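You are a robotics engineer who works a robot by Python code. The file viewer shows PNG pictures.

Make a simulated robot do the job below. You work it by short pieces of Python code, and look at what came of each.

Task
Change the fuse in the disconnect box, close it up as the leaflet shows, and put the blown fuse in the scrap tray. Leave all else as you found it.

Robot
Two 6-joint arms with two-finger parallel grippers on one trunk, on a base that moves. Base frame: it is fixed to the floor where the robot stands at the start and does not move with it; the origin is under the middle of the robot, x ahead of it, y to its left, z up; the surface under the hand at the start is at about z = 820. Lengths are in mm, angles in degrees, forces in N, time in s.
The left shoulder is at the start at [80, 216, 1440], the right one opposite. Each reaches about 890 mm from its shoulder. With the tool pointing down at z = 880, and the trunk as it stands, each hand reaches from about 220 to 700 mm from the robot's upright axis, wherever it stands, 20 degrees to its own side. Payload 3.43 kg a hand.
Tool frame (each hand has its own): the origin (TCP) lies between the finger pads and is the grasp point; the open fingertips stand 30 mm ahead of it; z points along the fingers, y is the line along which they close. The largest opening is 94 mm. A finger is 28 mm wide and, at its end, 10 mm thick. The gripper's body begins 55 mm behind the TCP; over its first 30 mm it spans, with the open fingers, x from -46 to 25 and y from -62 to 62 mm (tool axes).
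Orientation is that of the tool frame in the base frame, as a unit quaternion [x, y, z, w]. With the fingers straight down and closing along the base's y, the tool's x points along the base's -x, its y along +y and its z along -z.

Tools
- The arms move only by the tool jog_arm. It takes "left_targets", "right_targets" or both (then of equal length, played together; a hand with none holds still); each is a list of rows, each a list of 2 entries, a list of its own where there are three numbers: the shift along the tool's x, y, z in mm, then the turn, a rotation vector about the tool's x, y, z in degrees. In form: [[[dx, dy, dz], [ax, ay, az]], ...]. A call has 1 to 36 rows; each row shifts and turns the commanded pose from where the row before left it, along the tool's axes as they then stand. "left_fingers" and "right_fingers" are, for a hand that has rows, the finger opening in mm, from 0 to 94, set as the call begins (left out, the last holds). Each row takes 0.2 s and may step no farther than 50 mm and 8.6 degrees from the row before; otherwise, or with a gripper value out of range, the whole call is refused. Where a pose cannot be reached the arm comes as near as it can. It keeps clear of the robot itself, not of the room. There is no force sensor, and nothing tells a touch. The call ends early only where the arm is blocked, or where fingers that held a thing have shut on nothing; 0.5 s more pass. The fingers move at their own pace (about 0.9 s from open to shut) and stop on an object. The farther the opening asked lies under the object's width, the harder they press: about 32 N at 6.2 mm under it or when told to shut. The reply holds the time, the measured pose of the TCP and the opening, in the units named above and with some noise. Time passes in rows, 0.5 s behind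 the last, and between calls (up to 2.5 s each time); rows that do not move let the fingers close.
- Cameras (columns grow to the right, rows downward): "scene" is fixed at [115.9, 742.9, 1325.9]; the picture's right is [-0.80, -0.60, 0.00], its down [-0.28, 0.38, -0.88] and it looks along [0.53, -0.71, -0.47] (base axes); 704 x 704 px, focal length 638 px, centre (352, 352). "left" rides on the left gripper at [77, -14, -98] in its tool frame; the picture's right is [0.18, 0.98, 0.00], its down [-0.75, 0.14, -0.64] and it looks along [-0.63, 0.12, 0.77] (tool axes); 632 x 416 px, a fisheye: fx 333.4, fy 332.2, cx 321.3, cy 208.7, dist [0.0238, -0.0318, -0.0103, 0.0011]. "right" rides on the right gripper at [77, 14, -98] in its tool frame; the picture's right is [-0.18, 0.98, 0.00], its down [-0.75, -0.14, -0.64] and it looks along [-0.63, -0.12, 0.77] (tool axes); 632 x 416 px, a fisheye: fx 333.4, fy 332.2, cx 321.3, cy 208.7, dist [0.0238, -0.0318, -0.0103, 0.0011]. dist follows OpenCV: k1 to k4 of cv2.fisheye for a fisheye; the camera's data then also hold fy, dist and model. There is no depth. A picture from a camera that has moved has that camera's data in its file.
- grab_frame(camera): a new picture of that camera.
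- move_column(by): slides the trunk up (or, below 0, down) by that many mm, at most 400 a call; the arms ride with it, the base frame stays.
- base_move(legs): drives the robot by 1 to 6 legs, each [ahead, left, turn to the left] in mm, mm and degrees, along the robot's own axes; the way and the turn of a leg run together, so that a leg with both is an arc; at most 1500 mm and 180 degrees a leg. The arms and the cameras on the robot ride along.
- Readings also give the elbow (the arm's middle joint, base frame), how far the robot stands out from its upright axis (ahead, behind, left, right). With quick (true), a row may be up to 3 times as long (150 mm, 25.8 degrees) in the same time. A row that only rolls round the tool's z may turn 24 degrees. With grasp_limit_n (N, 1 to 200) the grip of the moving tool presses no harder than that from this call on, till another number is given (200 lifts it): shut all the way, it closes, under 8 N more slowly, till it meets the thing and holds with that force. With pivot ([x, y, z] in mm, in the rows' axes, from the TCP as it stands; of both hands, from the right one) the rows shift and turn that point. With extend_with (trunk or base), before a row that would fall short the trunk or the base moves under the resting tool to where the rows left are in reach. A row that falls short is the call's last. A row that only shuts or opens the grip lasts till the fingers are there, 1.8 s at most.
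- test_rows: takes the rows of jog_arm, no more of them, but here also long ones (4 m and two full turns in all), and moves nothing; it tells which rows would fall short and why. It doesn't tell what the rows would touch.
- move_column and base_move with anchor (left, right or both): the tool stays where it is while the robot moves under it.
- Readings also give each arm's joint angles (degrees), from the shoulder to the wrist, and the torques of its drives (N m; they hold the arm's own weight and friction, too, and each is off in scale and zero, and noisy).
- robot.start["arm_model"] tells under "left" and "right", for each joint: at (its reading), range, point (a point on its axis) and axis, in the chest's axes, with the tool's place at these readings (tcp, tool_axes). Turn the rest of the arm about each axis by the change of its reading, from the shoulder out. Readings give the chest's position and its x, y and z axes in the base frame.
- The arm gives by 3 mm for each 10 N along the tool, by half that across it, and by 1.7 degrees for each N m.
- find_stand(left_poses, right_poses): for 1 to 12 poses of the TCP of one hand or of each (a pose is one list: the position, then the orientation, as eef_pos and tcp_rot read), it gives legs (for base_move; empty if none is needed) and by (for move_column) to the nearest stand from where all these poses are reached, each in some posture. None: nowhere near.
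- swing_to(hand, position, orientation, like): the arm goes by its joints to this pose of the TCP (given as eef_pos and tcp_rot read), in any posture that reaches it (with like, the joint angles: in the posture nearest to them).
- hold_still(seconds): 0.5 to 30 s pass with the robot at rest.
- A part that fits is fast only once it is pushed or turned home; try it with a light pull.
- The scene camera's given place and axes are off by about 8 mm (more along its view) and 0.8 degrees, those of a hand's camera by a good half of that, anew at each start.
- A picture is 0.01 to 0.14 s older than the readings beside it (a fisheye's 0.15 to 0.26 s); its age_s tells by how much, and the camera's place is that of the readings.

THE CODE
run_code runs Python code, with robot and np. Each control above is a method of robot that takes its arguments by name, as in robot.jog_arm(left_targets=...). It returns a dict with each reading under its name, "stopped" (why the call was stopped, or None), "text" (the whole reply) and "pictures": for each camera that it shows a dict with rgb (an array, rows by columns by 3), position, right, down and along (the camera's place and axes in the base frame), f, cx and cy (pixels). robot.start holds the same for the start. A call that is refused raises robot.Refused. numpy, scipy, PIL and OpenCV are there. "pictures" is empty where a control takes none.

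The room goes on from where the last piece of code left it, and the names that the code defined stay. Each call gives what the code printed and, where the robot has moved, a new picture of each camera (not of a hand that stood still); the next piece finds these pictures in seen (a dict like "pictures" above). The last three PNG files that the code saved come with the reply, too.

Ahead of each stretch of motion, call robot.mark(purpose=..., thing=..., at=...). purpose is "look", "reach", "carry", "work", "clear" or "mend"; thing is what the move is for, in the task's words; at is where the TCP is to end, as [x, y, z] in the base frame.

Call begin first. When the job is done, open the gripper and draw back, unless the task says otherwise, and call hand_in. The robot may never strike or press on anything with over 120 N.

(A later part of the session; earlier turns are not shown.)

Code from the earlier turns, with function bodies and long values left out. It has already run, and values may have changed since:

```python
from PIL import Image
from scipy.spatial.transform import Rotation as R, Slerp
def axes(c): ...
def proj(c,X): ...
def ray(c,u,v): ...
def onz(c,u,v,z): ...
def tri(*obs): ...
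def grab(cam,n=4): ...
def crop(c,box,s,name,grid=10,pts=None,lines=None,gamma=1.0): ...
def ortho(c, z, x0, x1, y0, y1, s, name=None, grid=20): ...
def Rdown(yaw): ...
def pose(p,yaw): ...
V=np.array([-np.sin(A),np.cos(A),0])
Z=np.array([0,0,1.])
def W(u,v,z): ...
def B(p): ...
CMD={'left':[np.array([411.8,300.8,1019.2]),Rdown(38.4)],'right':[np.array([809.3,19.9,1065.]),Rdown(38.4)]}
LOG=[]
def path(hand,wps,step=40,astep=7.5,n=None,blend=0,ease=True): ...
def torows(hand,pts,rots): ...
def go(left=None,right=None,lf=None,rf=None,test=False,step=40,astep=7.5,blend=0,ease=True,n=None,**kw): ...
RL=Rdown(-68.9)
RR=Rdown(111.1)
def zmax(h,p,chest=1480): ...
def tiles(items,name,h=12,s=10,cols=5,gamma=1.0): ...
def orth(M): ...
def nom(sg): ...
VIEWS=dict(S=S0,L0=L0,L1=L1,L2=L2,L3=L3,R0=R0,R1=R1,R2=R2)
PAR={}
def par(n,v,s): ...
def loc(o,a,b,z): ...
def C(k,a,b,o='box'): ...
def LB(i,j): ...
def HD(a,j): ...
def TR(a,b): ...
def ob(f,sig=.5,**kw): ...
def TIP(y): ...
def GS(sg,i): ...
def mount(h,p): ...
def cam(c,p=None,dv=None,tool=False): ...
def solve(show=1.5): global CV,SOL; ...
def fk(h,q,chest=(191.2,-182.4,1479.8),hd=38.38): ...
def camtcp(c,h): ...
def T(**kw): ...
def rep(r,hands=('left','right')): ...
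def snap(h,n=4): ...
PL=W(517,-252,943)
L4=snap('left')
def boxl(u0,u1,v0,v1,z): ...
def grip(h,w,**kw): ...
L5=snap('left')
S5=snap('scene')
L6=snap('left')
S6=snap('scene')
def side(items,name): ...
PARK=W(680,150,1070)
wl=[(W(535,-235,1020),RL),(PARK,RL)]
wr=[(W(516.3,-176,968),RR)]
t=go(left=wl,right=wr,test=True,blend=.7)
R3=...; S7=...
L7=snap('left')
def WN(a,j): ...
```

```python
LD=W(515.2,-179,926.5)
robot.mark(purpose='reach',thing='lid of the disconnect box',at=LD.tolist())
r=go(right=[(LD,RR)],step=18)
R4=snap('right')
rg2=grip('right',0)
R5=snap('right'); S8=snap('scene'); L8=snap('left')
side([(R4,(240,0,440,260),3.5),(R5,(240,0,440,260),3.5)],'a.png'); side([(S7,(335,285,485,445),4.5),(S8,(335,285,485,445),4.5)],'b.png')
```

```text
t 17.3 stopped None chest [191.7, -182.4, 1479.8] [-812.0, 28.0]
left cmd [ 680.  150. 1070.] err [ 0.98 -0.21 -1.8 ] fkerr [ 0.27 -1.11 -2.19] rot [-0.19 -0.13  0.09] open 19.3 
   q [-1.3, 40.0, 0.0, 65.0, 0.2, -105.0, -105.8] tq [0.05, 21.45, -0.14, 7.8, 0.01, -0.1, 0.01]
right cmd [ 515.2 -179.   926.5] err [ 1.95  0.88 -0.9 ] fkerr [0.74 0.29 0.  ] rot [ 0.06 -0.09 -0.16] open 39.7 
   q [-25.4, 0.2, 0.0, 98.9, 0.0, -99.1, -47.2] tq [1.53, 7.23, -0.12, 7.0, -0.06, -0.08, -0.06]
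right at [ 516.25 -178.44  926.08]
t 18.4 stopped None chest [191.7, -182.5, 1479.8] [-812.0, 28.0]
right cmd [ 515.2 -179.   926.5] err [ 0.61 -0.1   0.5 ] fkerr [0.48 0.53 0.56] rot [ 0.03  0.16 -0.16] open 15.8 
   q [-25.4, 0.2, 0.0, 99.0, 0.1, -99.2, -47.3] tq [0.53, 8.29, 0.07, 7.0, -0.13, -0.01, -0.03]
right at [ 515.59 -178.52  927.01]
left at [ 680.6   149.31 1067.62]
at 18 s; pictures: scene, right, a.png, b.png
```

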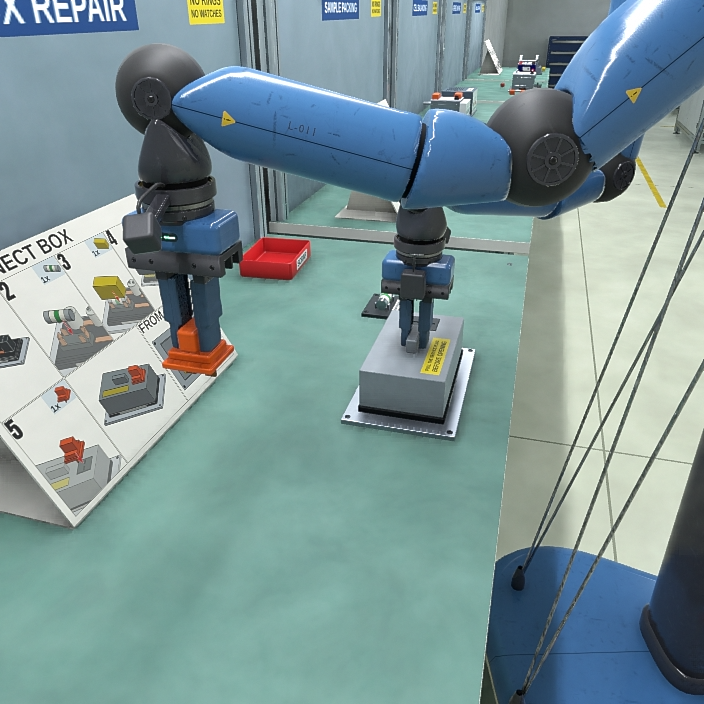

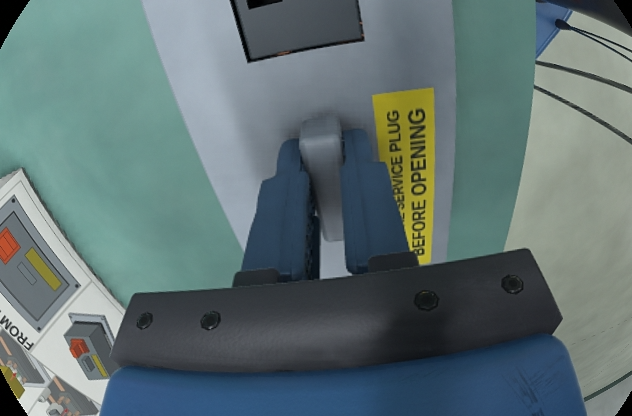

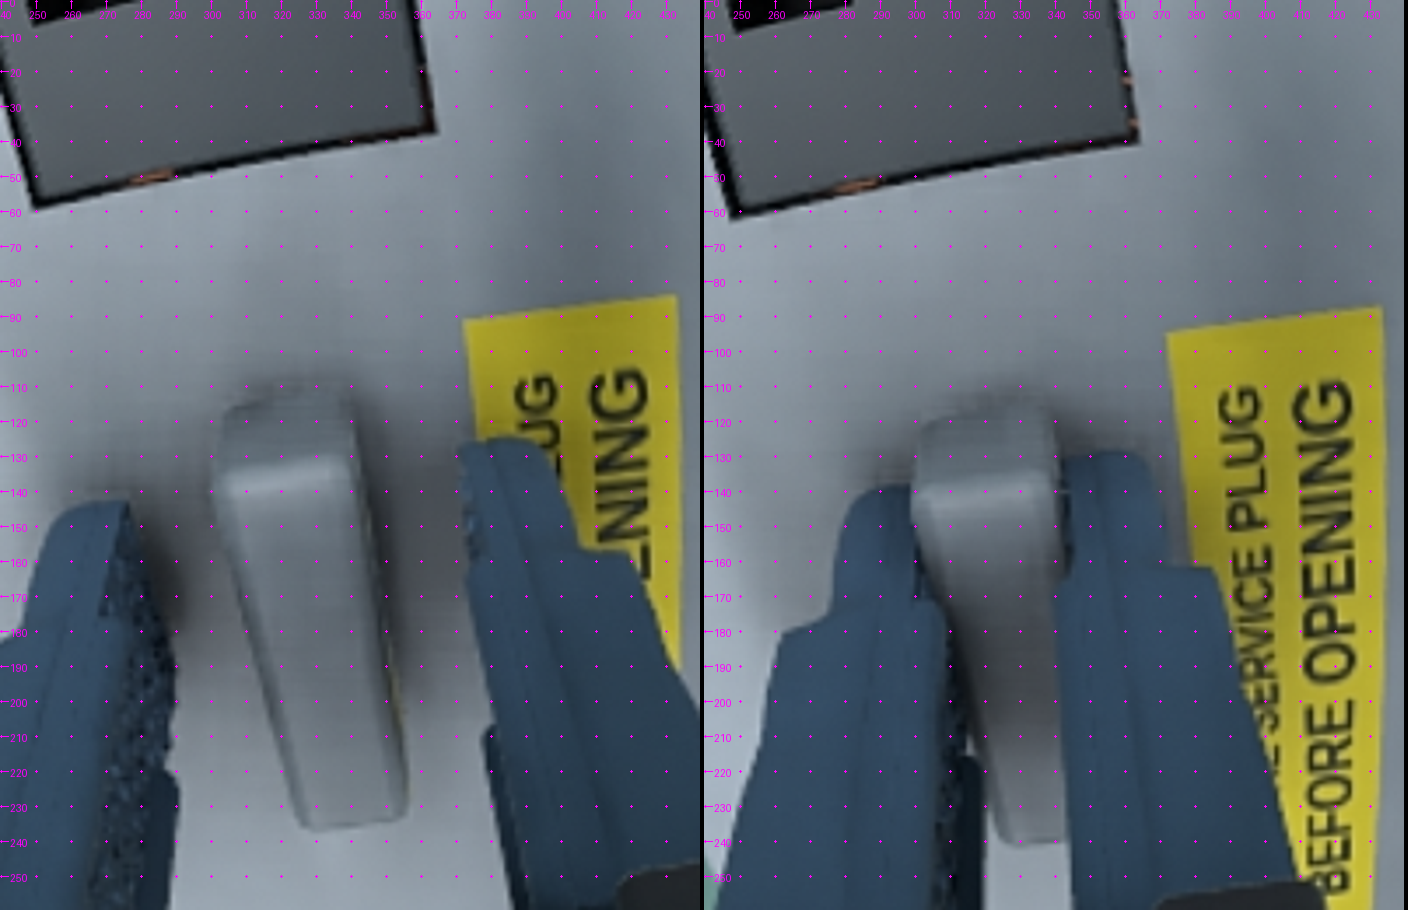

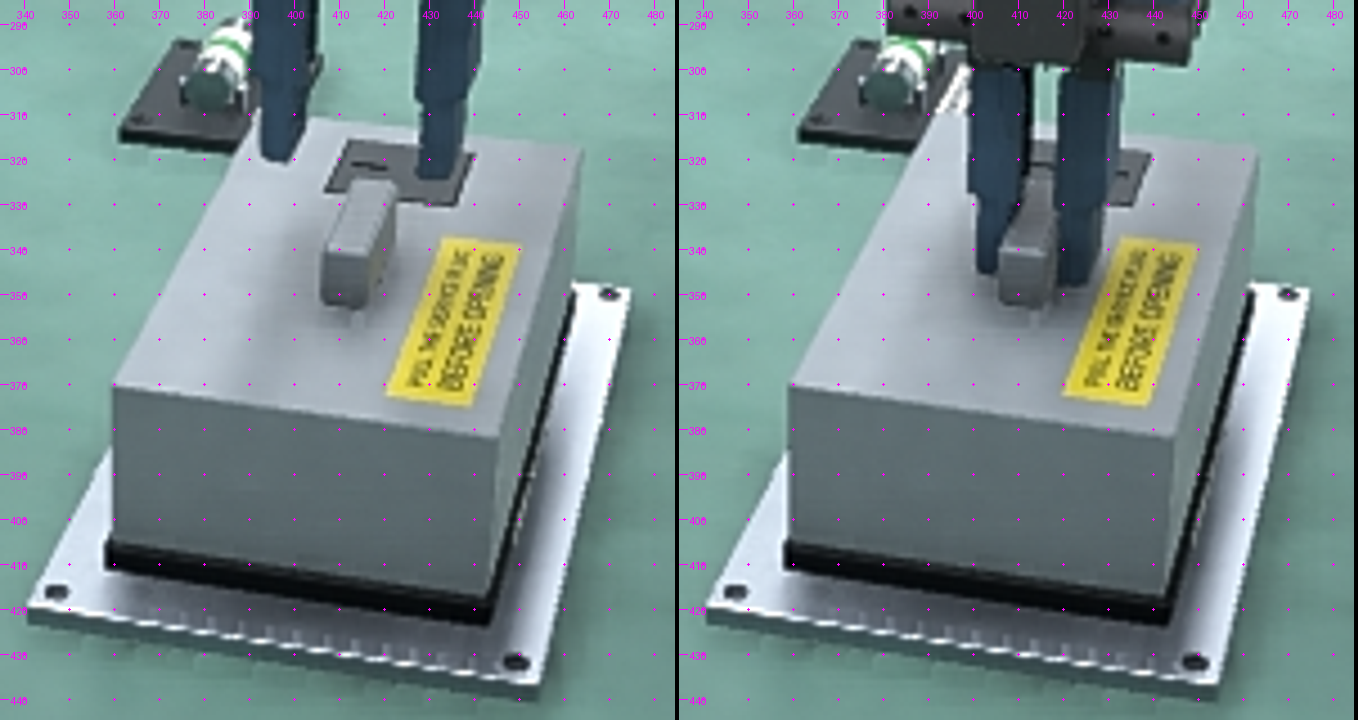

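```python
SC=CV['S']
def onv(c,u,v,vv):
    d=ray(c,u,v); return B(c['position']+d*(vv-c['position']@V)/(d@V))
print('lid bottom',onv(SC,443.5,418,-81.7),onv(SC,359.5,404.5,-81.9),'table',onv(SC,453.8,440.2,-56.5),onv(SC,340.3,423,-56.5))
robot.mark(purpose='work',thing='lid of the disconnect box',at=(LD+75*Z).tolist())
r=go(right=[(LD+75*Z,RR)],step=11)
R6=snap('right'); S9=snap('scene')
side([(R5,(200,0,470,290),2.5),(R6,(200,0,470,290),2.5)],'a.png'); crop(S9,(330,250,490,450),5,'b.png')
```

```text
lid bottom [455.42 -81.7  834.27] [574.46 -81.9  836.25] table [436.91 -56.5  818.23] [595.52 -56.5  817.87]
t 21.1 stopped None chest [191.9, -182.4, 1479.8] [-812.0, 28.0]
left cmd [ 680.  150. 1070.] err [ 0.72 -0.32 -1.7 ] fkerr [ 0.45 -1.06 -1.08] rot [-0.19 -0.13  0.09] open 19.3 
   q [-1.3, 40.0, 0.0, 65.2, 0.2, -105.1, -105.8] tq [-0.02, 21.37, -0.12, 7.95, -0.01, -0.05, -0.03]
right cmd [ 515.2 -179.  1001.5] err [ 0.61  1.3  -0.8 ] fkerr [ 0.6   1.04 -0.95] rot [ 0.03  0.16 -0.16] open 15.8 
   q [-25.5, 2.1, 0.0, 110.2, 0.0, -112.3, -47.1] tq [0.25, 8.41, 0.14, 7.89, -0.06, -0.11, 0.02]
right at [ 515.94 -177.72 1000.25]
at 21 s; pictures: scene, right, a.png, b.png
```

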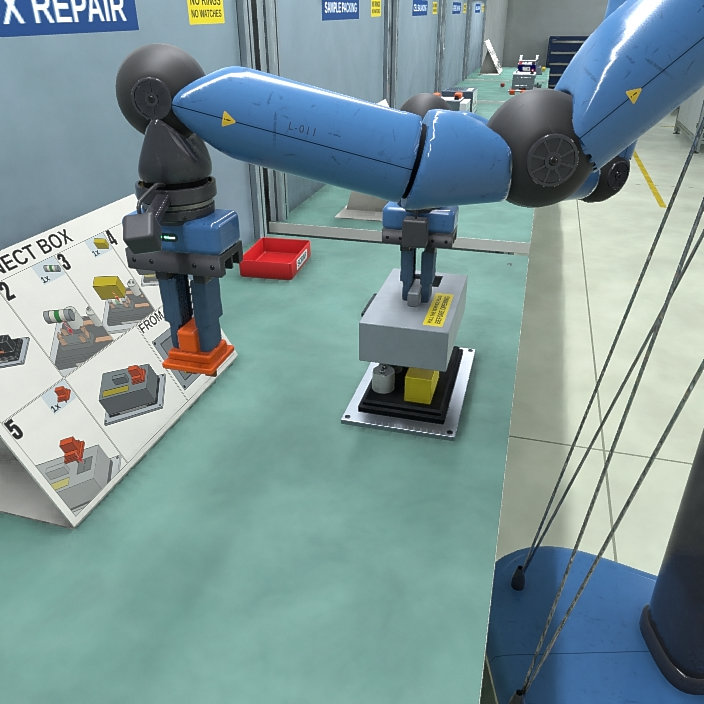

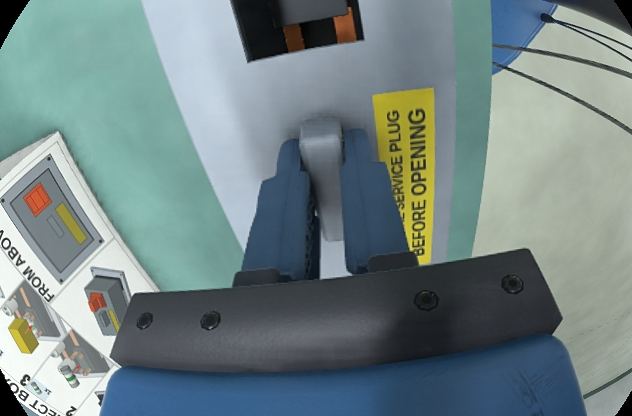

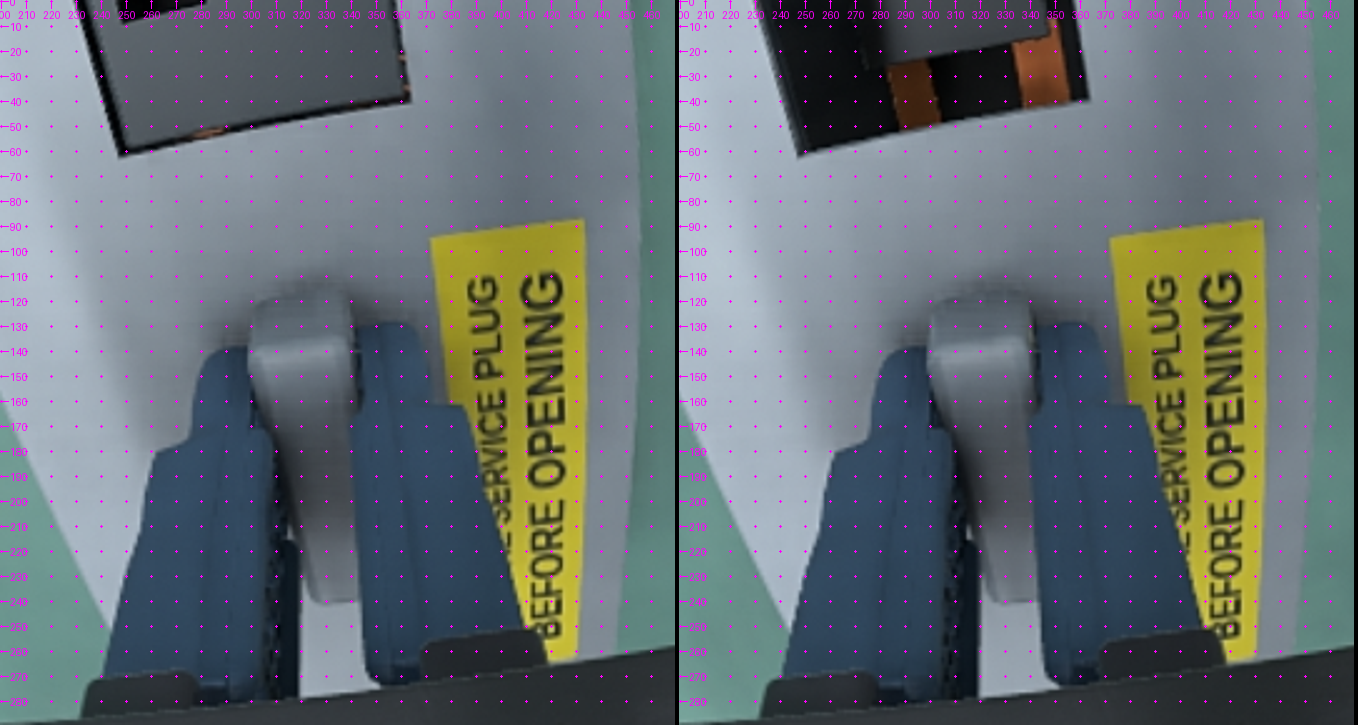

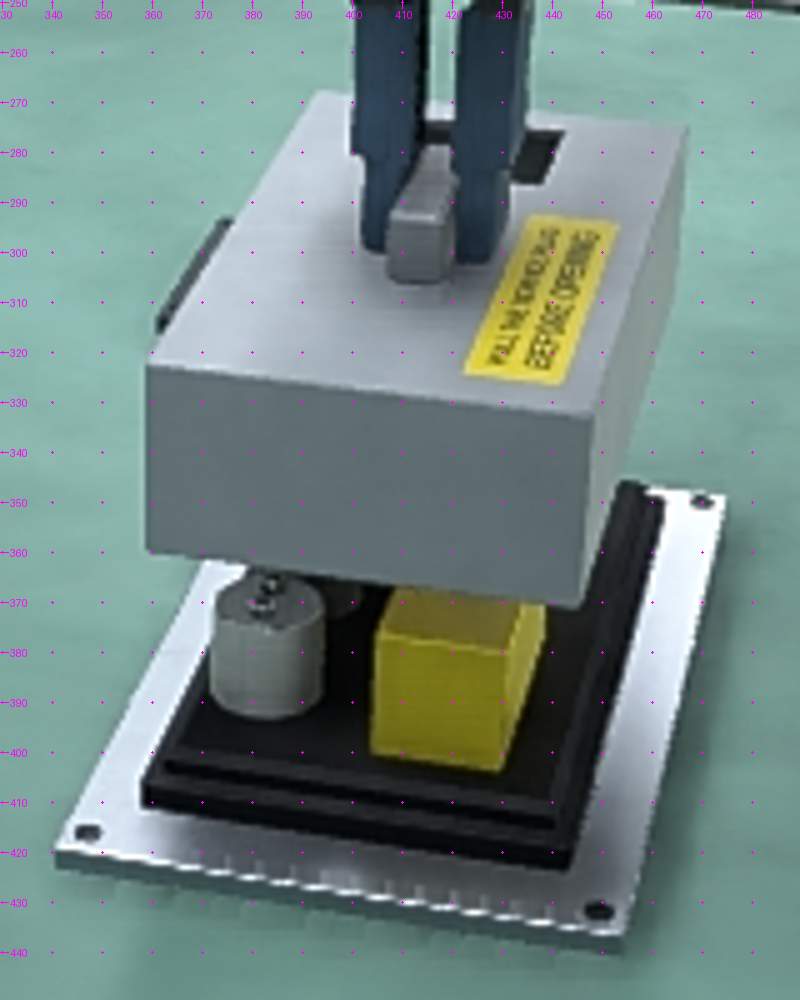

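```python
LD2=W(695,-179,909.5)
print('leaflet corner',B(onz(SC,238,355,818)),B(onz(SC,74,527,818)))
wr=[(W(600,-179,1004),RR),(W(668,-179,1000),RR),(W(695,-179,965),RR),(W(695,-179,922),RR)]
def go2(h,segs,fingers=None,test=False,**kw):
    # several stretches at their own pace, played in one call
    save=list(CMD[h]); P_=[];R_=[]
    for wps,step,blend in segs:
        p,ro=path(h,wps,step,7.5,None,blend,step>15); P_+=list(p); R_+=[ro[i] for i in range(len(p))]; CMD[h]=[p[-1],ro[-1]]
    end=list(CMD[h]); CMD[h]=save; a={h+'_targets':torows(h,np.array(P_),R.concatenate(R_))}
    if test:
        t=robot.test_rows(**a); print(len(P_),t['text']); return 'every row' in t['text']
    if fingers is not None: a[h+'_fingers']=fingers
    r=robot.jog_arm(**a,**kw); CMD[h]=end; LOG.append((r,{k:list(CMD[k]) for k in CMD})); rep(r,[h])
    if r['stopped']: print(r['text'])
    return r
sg=[(wr,35,.6),([(LD2,RR)],5,0)]
if go2('right',sg,test=True):
    robot.mark(purpose='carry',thing='lid of the disconnect box',at=LD2.tolist())
    r=go2('right',sg)
    R7=snap('right'); S10=snap('scene')
    side([(R5,(200,0,470,290),2.5),(R7,(200,0,470,290),2.5)],'a.png'); crop(S10,(220,280,490,450),5,'b.png')
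```

```text
leaflet corner [ 818.46 -204.24  818.  ] [826.06 217.39 818.  ]
12 every row is in reach
t 23.8 stopped None chest [192.0, -182.4, 1479.8] [-812.0, 28.0]
right cmd [ 695.  -179.   909.5] err [-1.19  0.35 -1.3 ] fkerr [-1.61  0.74 -0.1 ] rot [ 0.09  0.06 -0.16] open 15.8 
   q [-11.6, 25.2, 0.0, 61.8, 0.0, -87.0, -61.0] tq [0.36, 16.75, -0.07, 7.11, 0.07, 0.0, -0.03]
right at [ 693.78 -178.34  908.81]
at 24 s; pictures: scene, right, a.png, b.png
```

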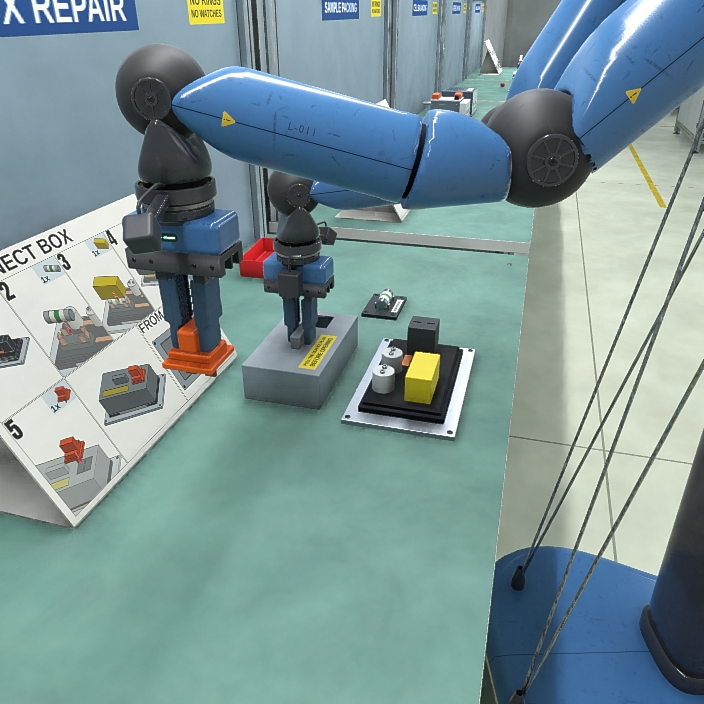

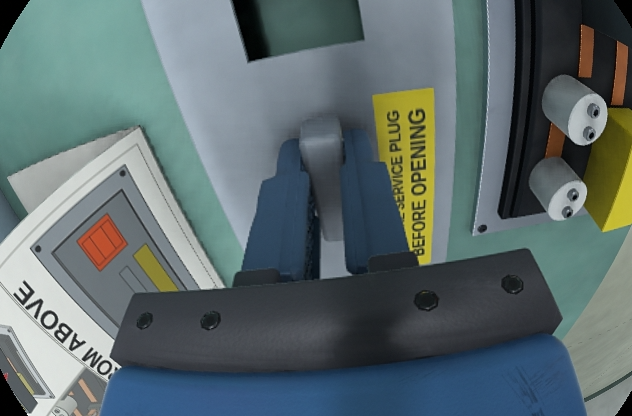

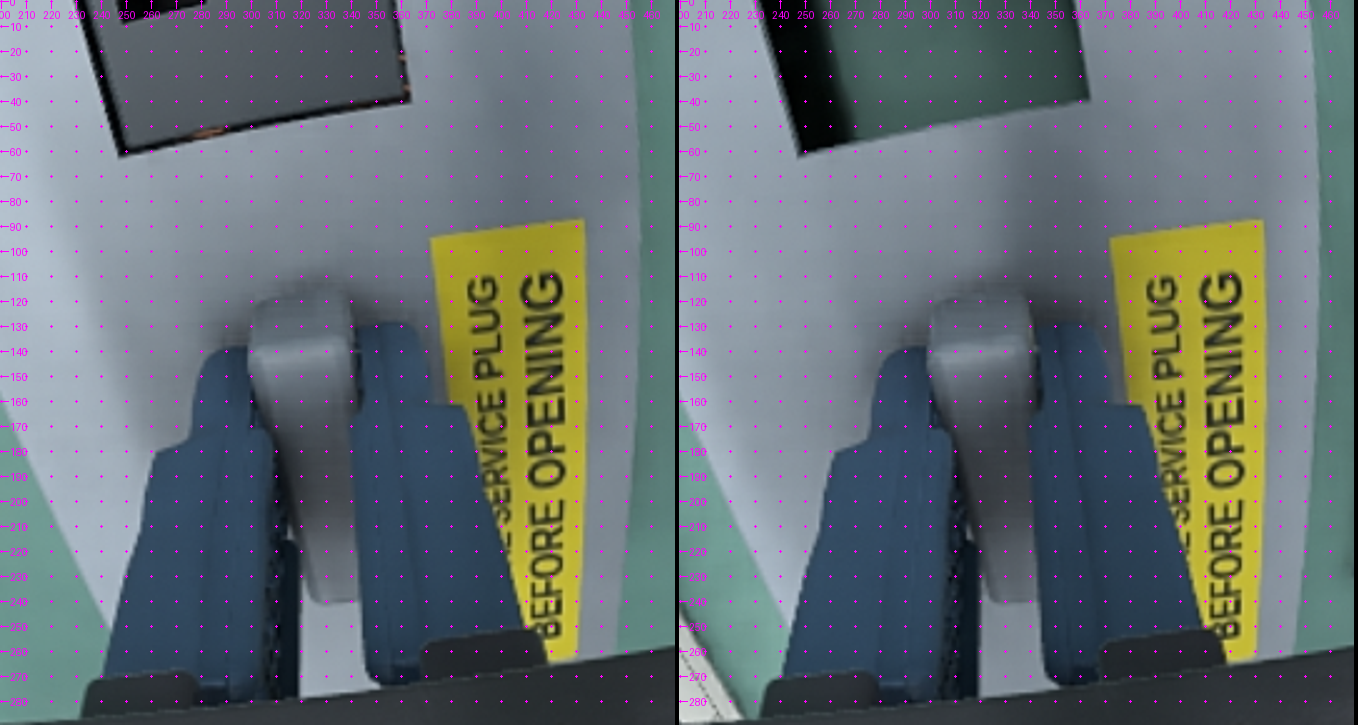

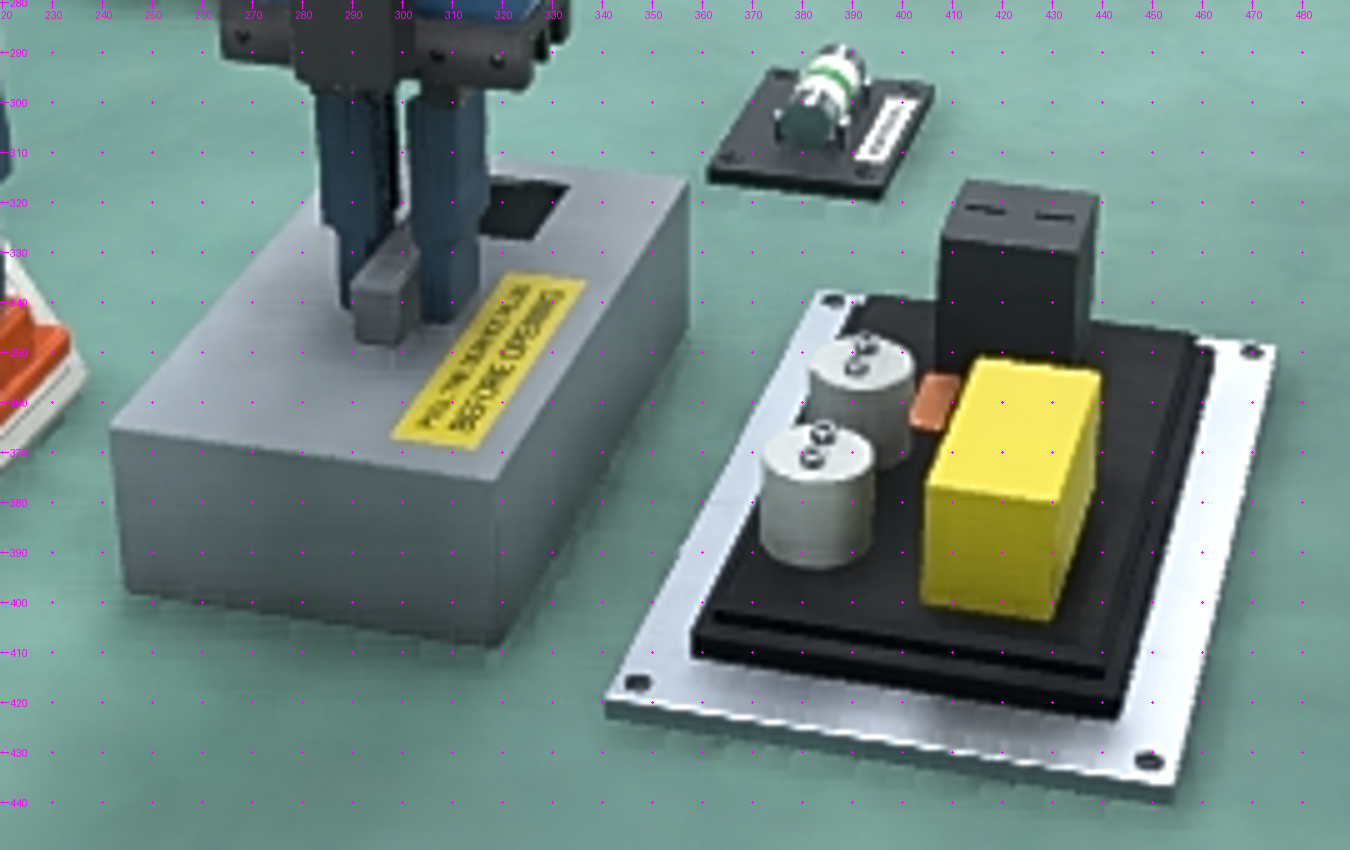

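```python
print(onv(SC,319,375.5,-81.5),onv(SC,319.3,409.5,-81.5),onv(SC,241.5,365,-81.7),onv(SC,244.3,397.8,-81.7))
print(onv(SC,448,332.7,-81),onv(SC,445.8,371.3,-81),onv(SC,358.5,322.5,-81),onv(SC,358.5,360,-81))
side([(R7,(460,0,632,250),4.5),(S10,(395,305,455,415),10)],'a.png')
L9=snap('left'); crop(L9,(100,160,260,260),8,'b.png')
```

```text
[633.19 -81.5  875.06] [634.62 -81.5  817.9 ] [751.43 -81.7  874.86] [752.3  -81.7  818.64]
[457.5  -81.   964.62] [456.78 -81.   908.13] [575.4 -81.  964.7] [575.52 -81.   908.33]
left at [ 680.66  149.32 1068.28]
at 24 s; pictures: a.png, b.png
```

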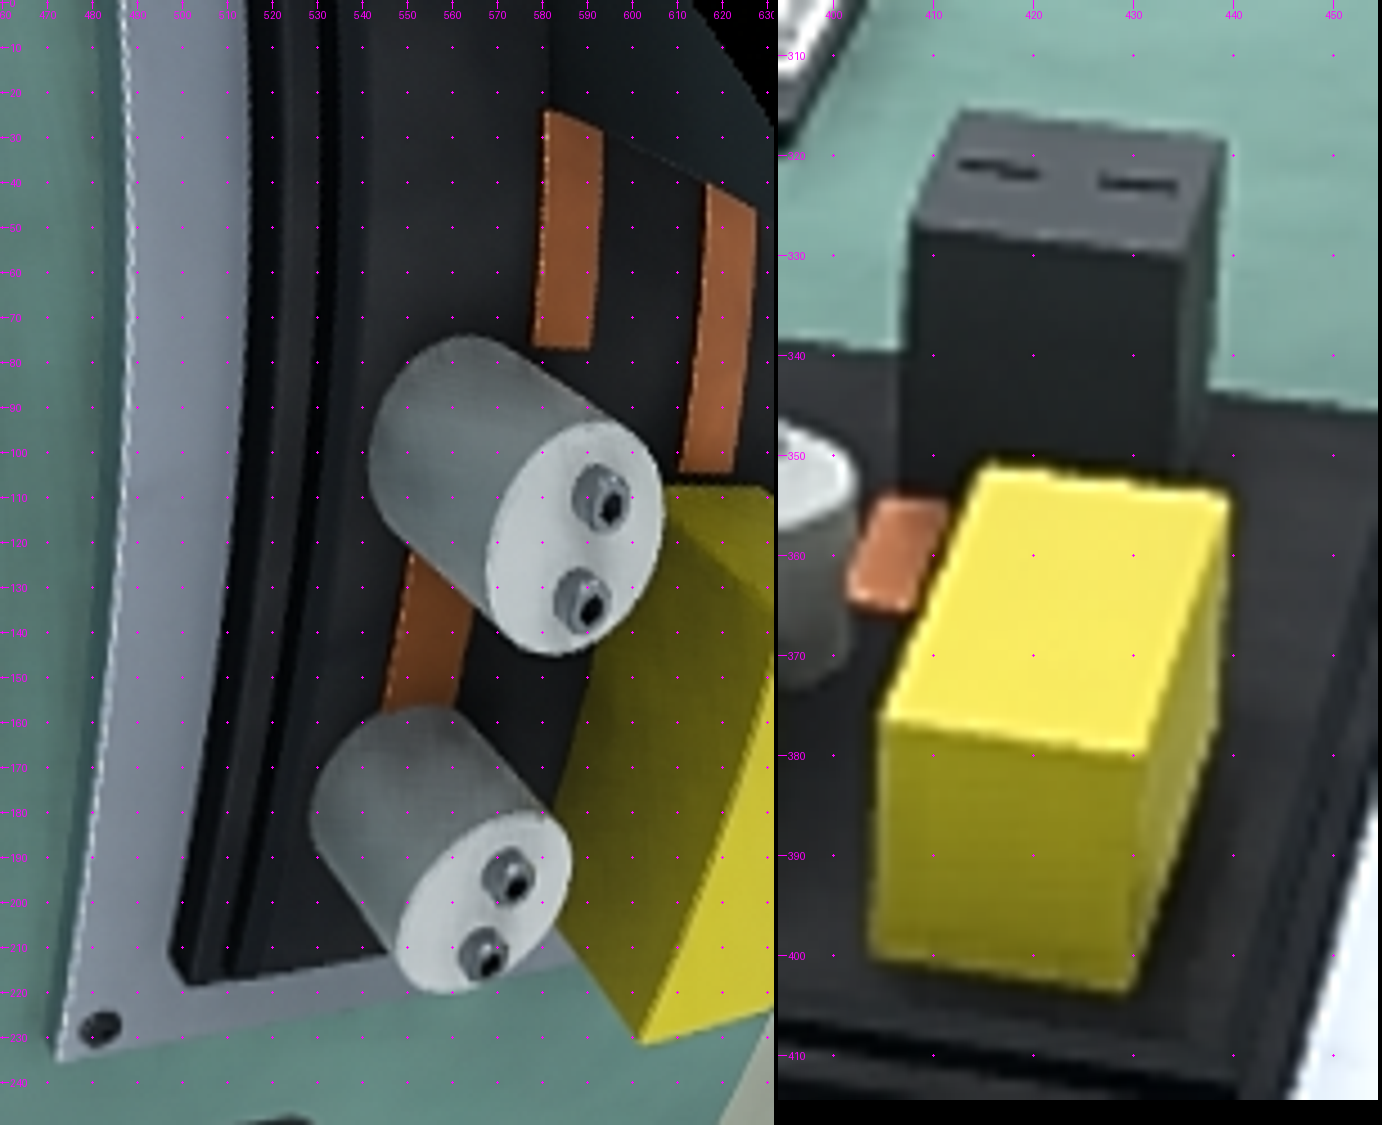

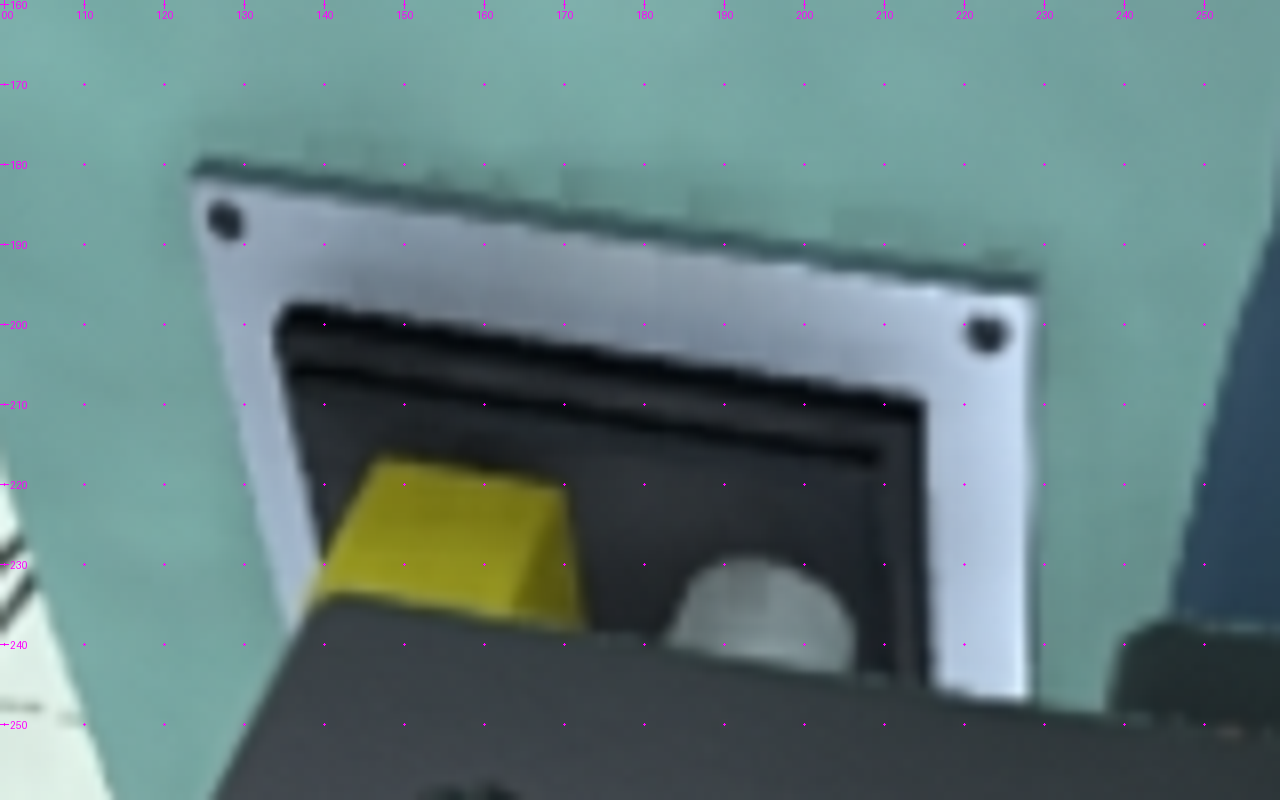

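```python
VIEWS.update(R7=R7,L9=L9)
ob(C('scr',1,1),R7=(481.7,228),L9=(222.8,201.2));ob(C('scr',-1,1),L9=(127.5,187));ob(C('scr',1,-1),S=(386,339.7));ob(C('pl',1,1),.8,R7=(471.7,235.6))
par('gd',[497,-140,0],50);par('gt',[18,40,880],50);par('gb',[840],50)
def GB(a,b): return lambda p:loc(p['gd'],a*p['gt'][0],b*p['gt'][1],p['gb'][0])
ob(C('gt',1,1,'gd'),.6,S=(404.5,376.6),R7=(601.7,232));ob(C('gt',-1,1,'gd'),.6,S=(431,380));ob(C('gt',1,-1,'gd'),.6,S=(414.5,350.7));ob(C('gt',-1,-1,'gd'),.6,S=(439.6,353.8))
ob(GB(1,1),.6,S=(403.6,400.4),L9=(170,220.5));ob(GB(-1,1),.6,S=(429.8,403.7),L9=(146.5,216.5))
solve()
T(S=(393,348.6),R7=(594.3,111.5));T(S=(390.8,352.8),R7=(590.5,134));T(S=(384.2,366),R7=(573.8,195.7));T(S=(382,370.7),R7=(568,212.8))
```

```text
left [-0.09 -2.04 -3.1  -0.24  0.53 -0.34] +- [0.57 0.32 0.77 0.1  0.14 0.1 ]
right [ 0.26 -2.44  2.31  0.15  0.21  0.03] +- [0.58 0.27 0.77 0.09 0.15 0.12]
scene [ 1.57  1.13  1.9   0.42 -0.2  -0.23] +- [2.55 2.53 3.39 0.17 0.16 0.13]
box [ 515.92 -186.19   -0.11] +- [0.35 0.39 0.11]
scr [ 71.99 121.41 825.07] +- [0.25 0.38 1.13]
pl [ 79.53 129.46 824.08] +- [0.36 0.45 1.19]
lid [ 58.76 104.28 892.28] +- [0.26 0.36 0.99]
lab [-49.03 -22.87  89.33 -20.47] +- [0.23 0.2  0.38 0.36]
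hd [  6.93  39.24 -14.05 913.67  -0.26] +- [0.21 0.67 0.48 1.05 0.29]
tip [14.57 30.06] +- [0.46 0.67]
gs [ 25.05  21.13  38.51 -62.14] +- [0.7  0.27 0.49 0.86]
sp [ 625.6  -456.04   -0.02] +- [0.78 0.68 0.26]
sps [ 25.93  41.9  825.21] +- [0.38 0.4  1.57]
spl [ 33.75  49.77 823.65] +- [0.33 0.37 1.52]
tr [ 912.16 -614.77    3.64   58.73   77.97  858.19] +- [ 7.39 13.94  1.42  1.64  4.2   5.43]
vL0 [ 0.23  0.03 -0.09  0.02 -0.07 -0.04]
vL1 [-0.19 -0.16 -0.1  -0.01  0.04 -0.05]
vL2 [-1.07  0.73  0.32  0.18  0.14  0.01]
vL3 [-0.03 -3.46  0.16 -0.07 -0.01  0.07]
vR0 [-0.05  0.44 -0.33  0.08  0.05  0.02]
vR1 [ 0. -0. -0.  0. -0.  0.]
vR2 [ 0.09  0.09  0.51  0.06 -0.01 -0.03]
win [ 23.08 -43.44 -89.08] +- [0.16 0.42 1.51]
vR3 [ 1.   -0.25 -0.48  0.   -0.05 -0.03]
vL4 [ 0.26 -0.04 -0.03 -0.   -0.01 -0.01]
vL6 [-0.31  0.25 -0.14  0.02  0.02  0.01]
gd [ 496.27 -137.19    0.34] +- [0.53 1.01 0.55]
gt [ 18.47  38.82 881.77] +- [0.31 0.86 1.11]
gb [843.08] +- [1.29]
vR7 [-0.05  0.39  0.15  0.03  0.02 -0.04]
vL9 [ 0.08 -0.06  0.02 -0.01 -0.02  0.02]
rms 0.4036446924962773
right [271.  143.3] [ 1.03 -0.48]
right [375.5 126. ] [-0.93  0.19]
[ 550.29 -187.66  874.54] [array([-0.1,  0.1]), array([ 0.2, -0. ])]
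[ 550.36 -173.89  874.67] [array([ 0.1, -0.1]), array([-0.3,  0.1])]
[ 550.78 -131.28  875.07] [array([ 0., -0.]), array([-0.1,  0. ])]
[ 550.77 -117.36  874.99] [array([ 0., -0.]), array([-0.,  0.])]
at 24 s; pictures: none, as the robot has not moved
```

```python
robot.mark(purpose='clear',thing='lid of the disconnect box',at=LD2.tolist())
r=grip('right',48)
R8=snap('right'); S11=snap('scene')
GA=W(495.8,-137.2,930)
robot.mark(purpose='reach',thing='yellow fuse guard',at=GA.tolist())
r=go2('right',[([(LD2+38*Z,RR),(W(670,-174,958),RR),(W(520,-141,950),RR),(GA,RR)],35,.4)])
R9=snap('right')
side([(R7,(200,0,470,290),2.5),(R8,(200,0,470,290),2.5)],'a.png')
crop(R9,(180,0,460,270),4,'b.png',lines=boxl(477.8,514.7,-176,-98.4,881.8))
```

```text
t 24.9 stopped None chest [191.7, -182.5, 1479.8] [-812.0, 28.0]
right cmd [ 695.  -179.   909.5] err [-1.51  0.37 -1.2 ] fkerr [-2.01  0.52 -0.65] rot [ 0.03  0.16 -0.16] open 48.5 
   q [-11.6, 25.2, 0.0, 61.7, 0.0, -87.0, -61.0] tq [0.83, 14.75, -0.51, 7.04, -0.06, -0.12, -0.01]
right at [ 693.42 -178.46  908.53]
t 27.1 stopped None chest [191.7, -182.6, 1479.8] [-812.0, 28.0]
right cmd [ 495.8 -137.2  930. ] err [ 1.46 -4.41  0.4 ] fkerr [ 0.19 -2.67  0.56] rot [ 0.    0.   -0.23] open 48.5 
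   q [-31.9, 2.5, 0.0, 97.0, 0.0, -99.6, -40.7] tq [1.2, 8.64, -0.47, 6.71, 0.07, -0.16, -0.06]
right at [ 496.41 -140.    930.79]
at 27 s; pictures: scene, right, a.png, b.png
```

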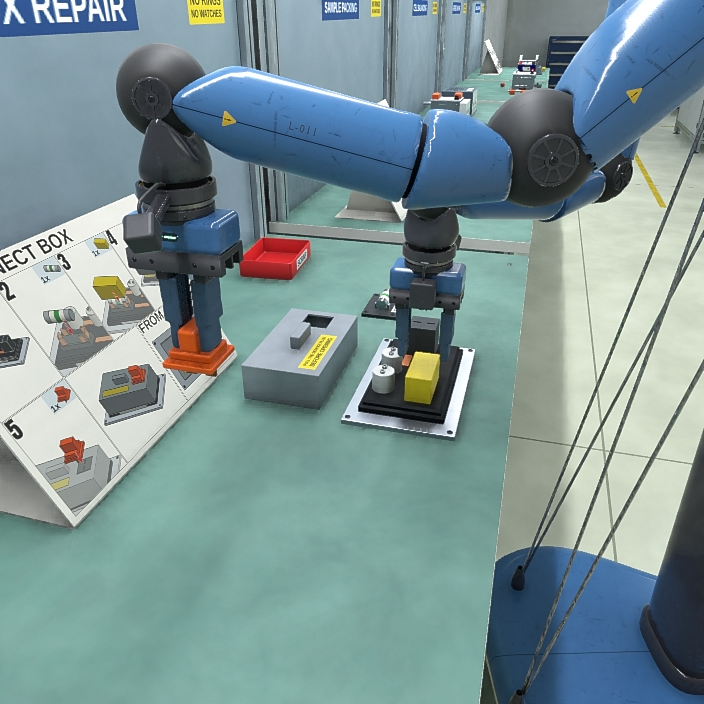

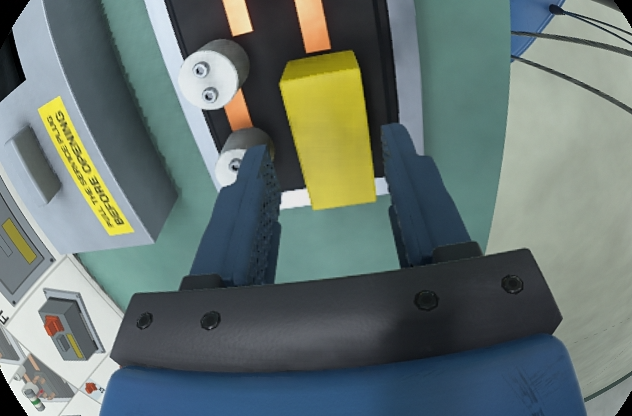

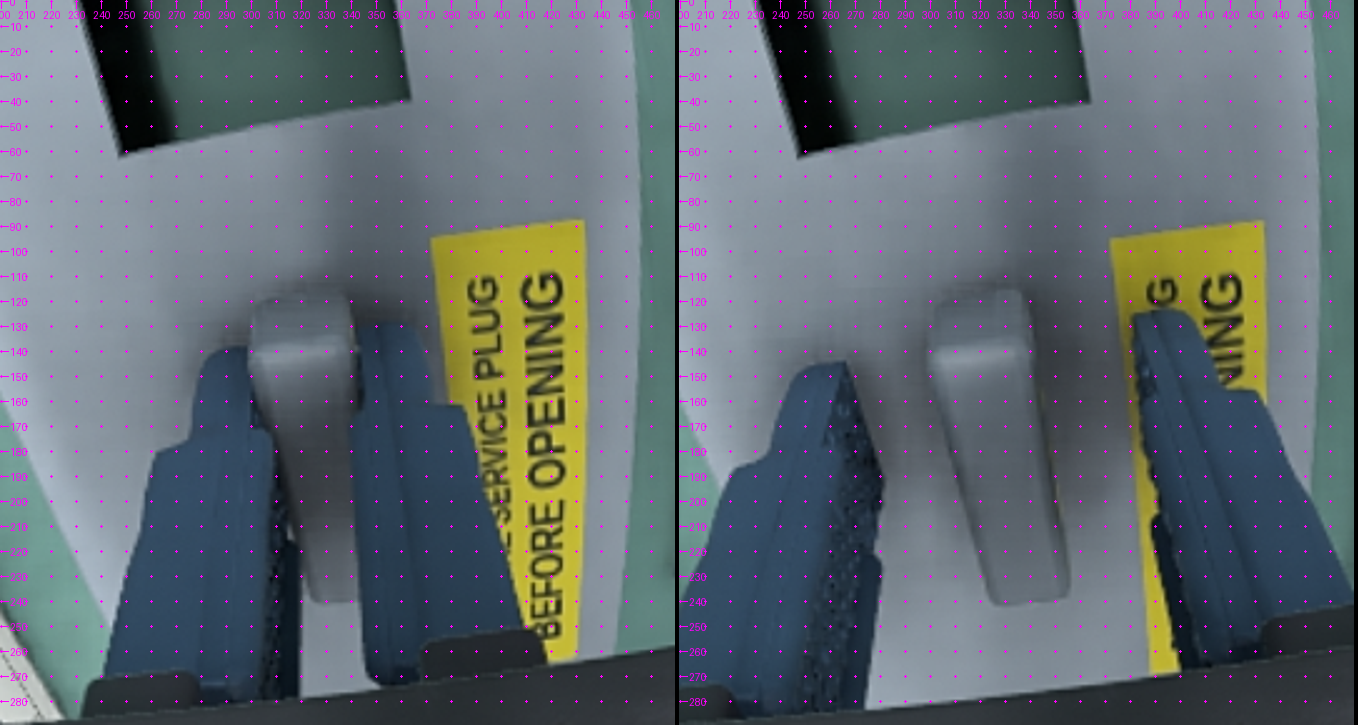

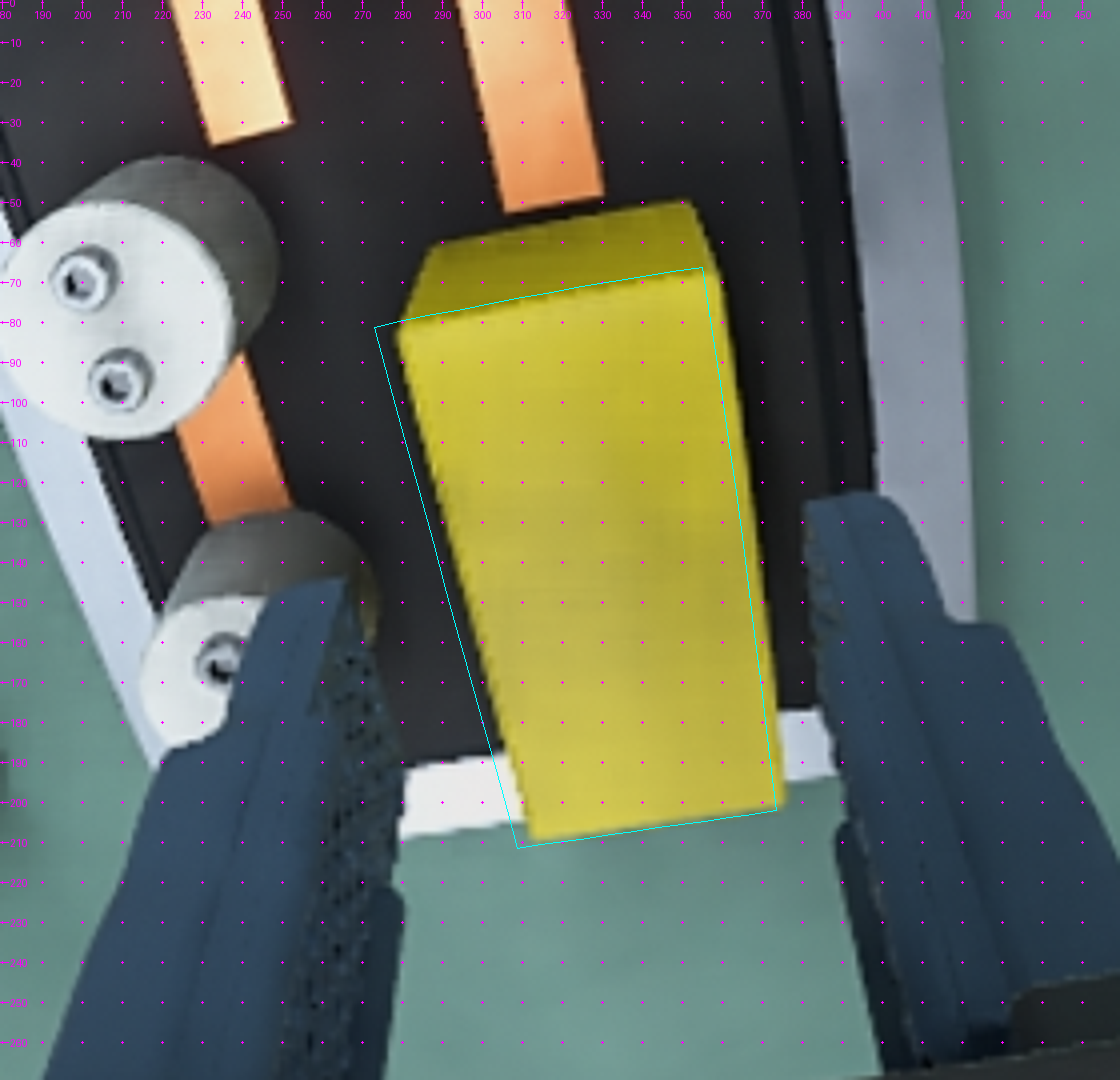

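```python
VIEWS.update(R9=R9)
def fp(name,init,sig=.6,**kw):
    if name not in PAR: par(name,init,50)
    ob(lambda p:W(*p[name]),sig,**kw)
fp('t1',[550,-187,874],S=(393,348.6),R7=(594.3,111.5),R9=(199.3,69.8));fp('t2',[550,-174,874],S=(390.8,352.8),R7=(590.5,134),R9=(208.8,95.2))
fp('t3',[550,-131,874],S=(384.2,366),R7=(573.8,195.7),R9=(235,165.5));fp('t4',[550,-117,874],S=(382,370.7),R7=(568,212.8))
fp('c1',[535,-190,845],S=(401,365),R7=(577.7,76.7),R9=(232.3,36));fp('c2',[523,-190,845],S=(408.5,366),R7=(590.7,76.8),R9=(253,30.3))
fp('c3',[505,-180,845],R7=(610.5,104.3),R9=(305.4,53));fp('c4',[490,-180,845],R7=(622.3,104.3),R9=(330.7,48.4))
ob(C('gt',1,1,'gd'),.6,R9=(311.7,209.7));ob(C('gt',-1,1,'gd'),.6,R9=(376.3,200.5));ob(C('gt',1,-1,'gd'),.6,R9=(278,80.5));ob(C('gt',-1,-1,'gd'),.6,R9=(359.5,66.3))
ob(GB(1,-1),.8,R9=(287.5,60.7));ob(GB(-1,-1),.8,R9=(352,49.3))
solve()
print(B(CV['R9']['position']-cam(R9)['position']))
for uv in [(311.7,209.7),(376.3,200.5),(278,80.5),(359.5,66.3)]: print(B(onz(cam(R9),*uv,SOL['gt'][2])))
```

```text
left [-0.14 -2.03 -3.13 -0.23  0.56 -0.34] +- [0.54 0.3  0.77 0.09 0.13 0.1 ]
right [ 0.21 -2.45  2.28  0.16  0.24  0.02] +- [0.55 0.26 0.77 0.09 0.14 0.11]
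scene [ 0.14  0.81  2.38  0.47 -0.25 -0.18] +- [2.45 2.45 3.25 0.16 0.16 0.13]
box [ 515.77 -186.26   -0.1 ] +- [0.33 0.37 0.1 ]
scr [ 72.05 121.37 824.74] +- [0.25 0.37 1.06]
pl [ 79.61 129.42 823.74] +- [0.36 0.44 1.13]
lid [ 58.8  104.26 892.08] +- [0.26 0.36 0.95]
lab [-49.07 -22.88  89.31 -20.43] +- [0.23 0.2  0.38 0.36]
hd [  6.93  39.23 -14.03 913.53  -0.27] +- [0.21 0.67 0.47 1.02 0.29]
tip [14.59 30.06] +- [0.43 0.67]
gs [ 25.04  21.12  38.5  -62.15] +- [0.69 0.27 0.48 0.85]
sp [ 625.67 -456.12    0.01] +- [0.75 0.66 0.26]
sps [ 25.95  41.93 824.89] +- [0.38 0.39 1.48]
spl [ 33.78  49.81 823.33] +- [0.32 0.36 1.42]
tr [ 913.91 -617.83    3.61   58.94   78.09  856.91] +- [ 7.41 14.04  1.42  1.65  4.22  5.41]
vL0 [ 0.1  -0.01 -0.15  0.02 -0.06 -0.04]
vL1 [-0.26 -0.15 -0.16 -0.    0.06 -0.05]
vL2 [-1.17  0.61  0.27  0.15  0.14  0.02]
vL3 [-0.12 -3.56  0.12 -0.07 -0.01  0.07]
vR0 [-0.04  0.41 -0.35  0.07  0.04  0.03]
vR1 [ 0. -0.  0.  0.  0.  0.]
vR2 [ 0.05  0.03  0.47  0.05 -0.   -0.03]
win [ 23.11 -43.42 -89.02] +- [0.16 0.42 1.5 ]
vR3 [ 0.85 -0.34 -0.52 -0.   -0.05 -0.03]
vL4 [ 0.16 -0.1  -0.02 -0.   -0.01 -0.01]
vL6 [-0.4   0.18 -0.14  0.01  0.03  0.01]
gd [ 495.47 -136.73   -0.25] +- [0.42 0.52 0.24]
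gt [ 18.36  38.32 881.44] +- [0.14 0.23 1.  ]
gb [842.95] +- [1.17]
vR7 [-0.03  0.14  0.04  0.06  0.02 -0.02]
vL9 [ 0.05 -0.07  0.04 -0.02 -0.01  0.01]
t1 [ 550.67 -188.13  874.54] +- [0.47 0.54 1.03]
t2 [ 550.34 -174.28  874.61] +- [0.47 0.54 1.03]
t3 [ 550.5  -131.62  874.65] +- [0.47 0.58 1.04]
t4 [ 550.6  -117.59  874.69] +- [0.73 0.81 1.12]
c1 [ 539.28 -196.01  843.01] +- [0.49 0.56 1.12]
c2 [ 527.27 -196.21  842.99] +- [0.49 0.56 1.13]
c3 [ 502.48 -177.09  843.15] +- [0.53 0.59 1.25]
c4 [ 488.48 -177.28  843.46] +- [0.55 0.61 1.3 ]
vR9 [ 0.7   0.75  0.37 -0.02 -0.04 -0.  ]
rms 0.41831899105556847
R9 [287.5  60.7] [-1.22 -0.55]
right [271.  143.3] [ 1.08 -0.51]
[0.88 0.49 0.4 ]
[512.99 -99.2  881.44]
[476.19 -99.13 881.44]
[ 512.6  -175.8   881.44]
[ 475.95 -175.64  881.44]
at 27 s; pictures: none, as the robot has not moved
```

```python
GD=W(494.2,-137.4,892.5)
robot.mark(purpose='reach',thing='yellow fuse guard',at=GD.tolist())
r=go(right=[(GD,RR)],step=13)
R10=snap('right')
rg3=grip('right',0)
R11=snap('right'); S12=snap('scene')
side([(R10,(230,30,430,280),3.5),(R11,(230,30,430,280),3.5)],'a.png'); side([(S11,(375,315,465,425),7),(S12,(375,315,465,425),7)],'b.png')
```

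```text
t 28.4 stopped None chest [191.7, -182.5, 1479.8] [-812.0, 28.0]
left cmd [ 680.  150. 1070.] err [ 0.59 -0.38 -1.6 ] fkerr [ 0.45 -1.06 -1.08] rot [-0.19 -0.13  0.09] open 19.3 
   q [-1.3, 40.0, 0.0, 65.2, 0.2, -105.1, -105.8] tq [0.22, 21.56, 0.02, 7.76, -0.02, -0.05, 0.0]
right cmd [ 494.2 -137.4  892.5] err [-0.5   0.17  0.1 ] fkerr [-0.47 -0.12  0.78] rot [-0.06  0.09 -0.16] open 48.5 
   q [-32.4, 2.6, 0.0, 90.2, 0.0, -92.9, -40.2] tq [0.07, 7.89, -0.23, 7.15, -0.03, -0.04, 0.01]
right at [ 493.79 -137.2   893.05]
t 29.4 stopped None chest [192.1, -182.5, 1479.8] [-812.0, 28.0]
right cmd [ 494.2 -137.4  892.5] err [ 1.03 -0.85  0.2 ] fkerr [0.27 0.19 0.78] rot [ 0.    0.   -0.07] open 36.0 
   q [-32.4, 2.6, 0.0, 90.2, -0.1, -92.7, -40.2] tq [-0.5, 6.36, -0.13, 6.43, 0.57, -0.44, 0.01]
right at [ 494.65 -137.37  892.91]
at 29 s; pictures: scene, right, a.png, b.png
```

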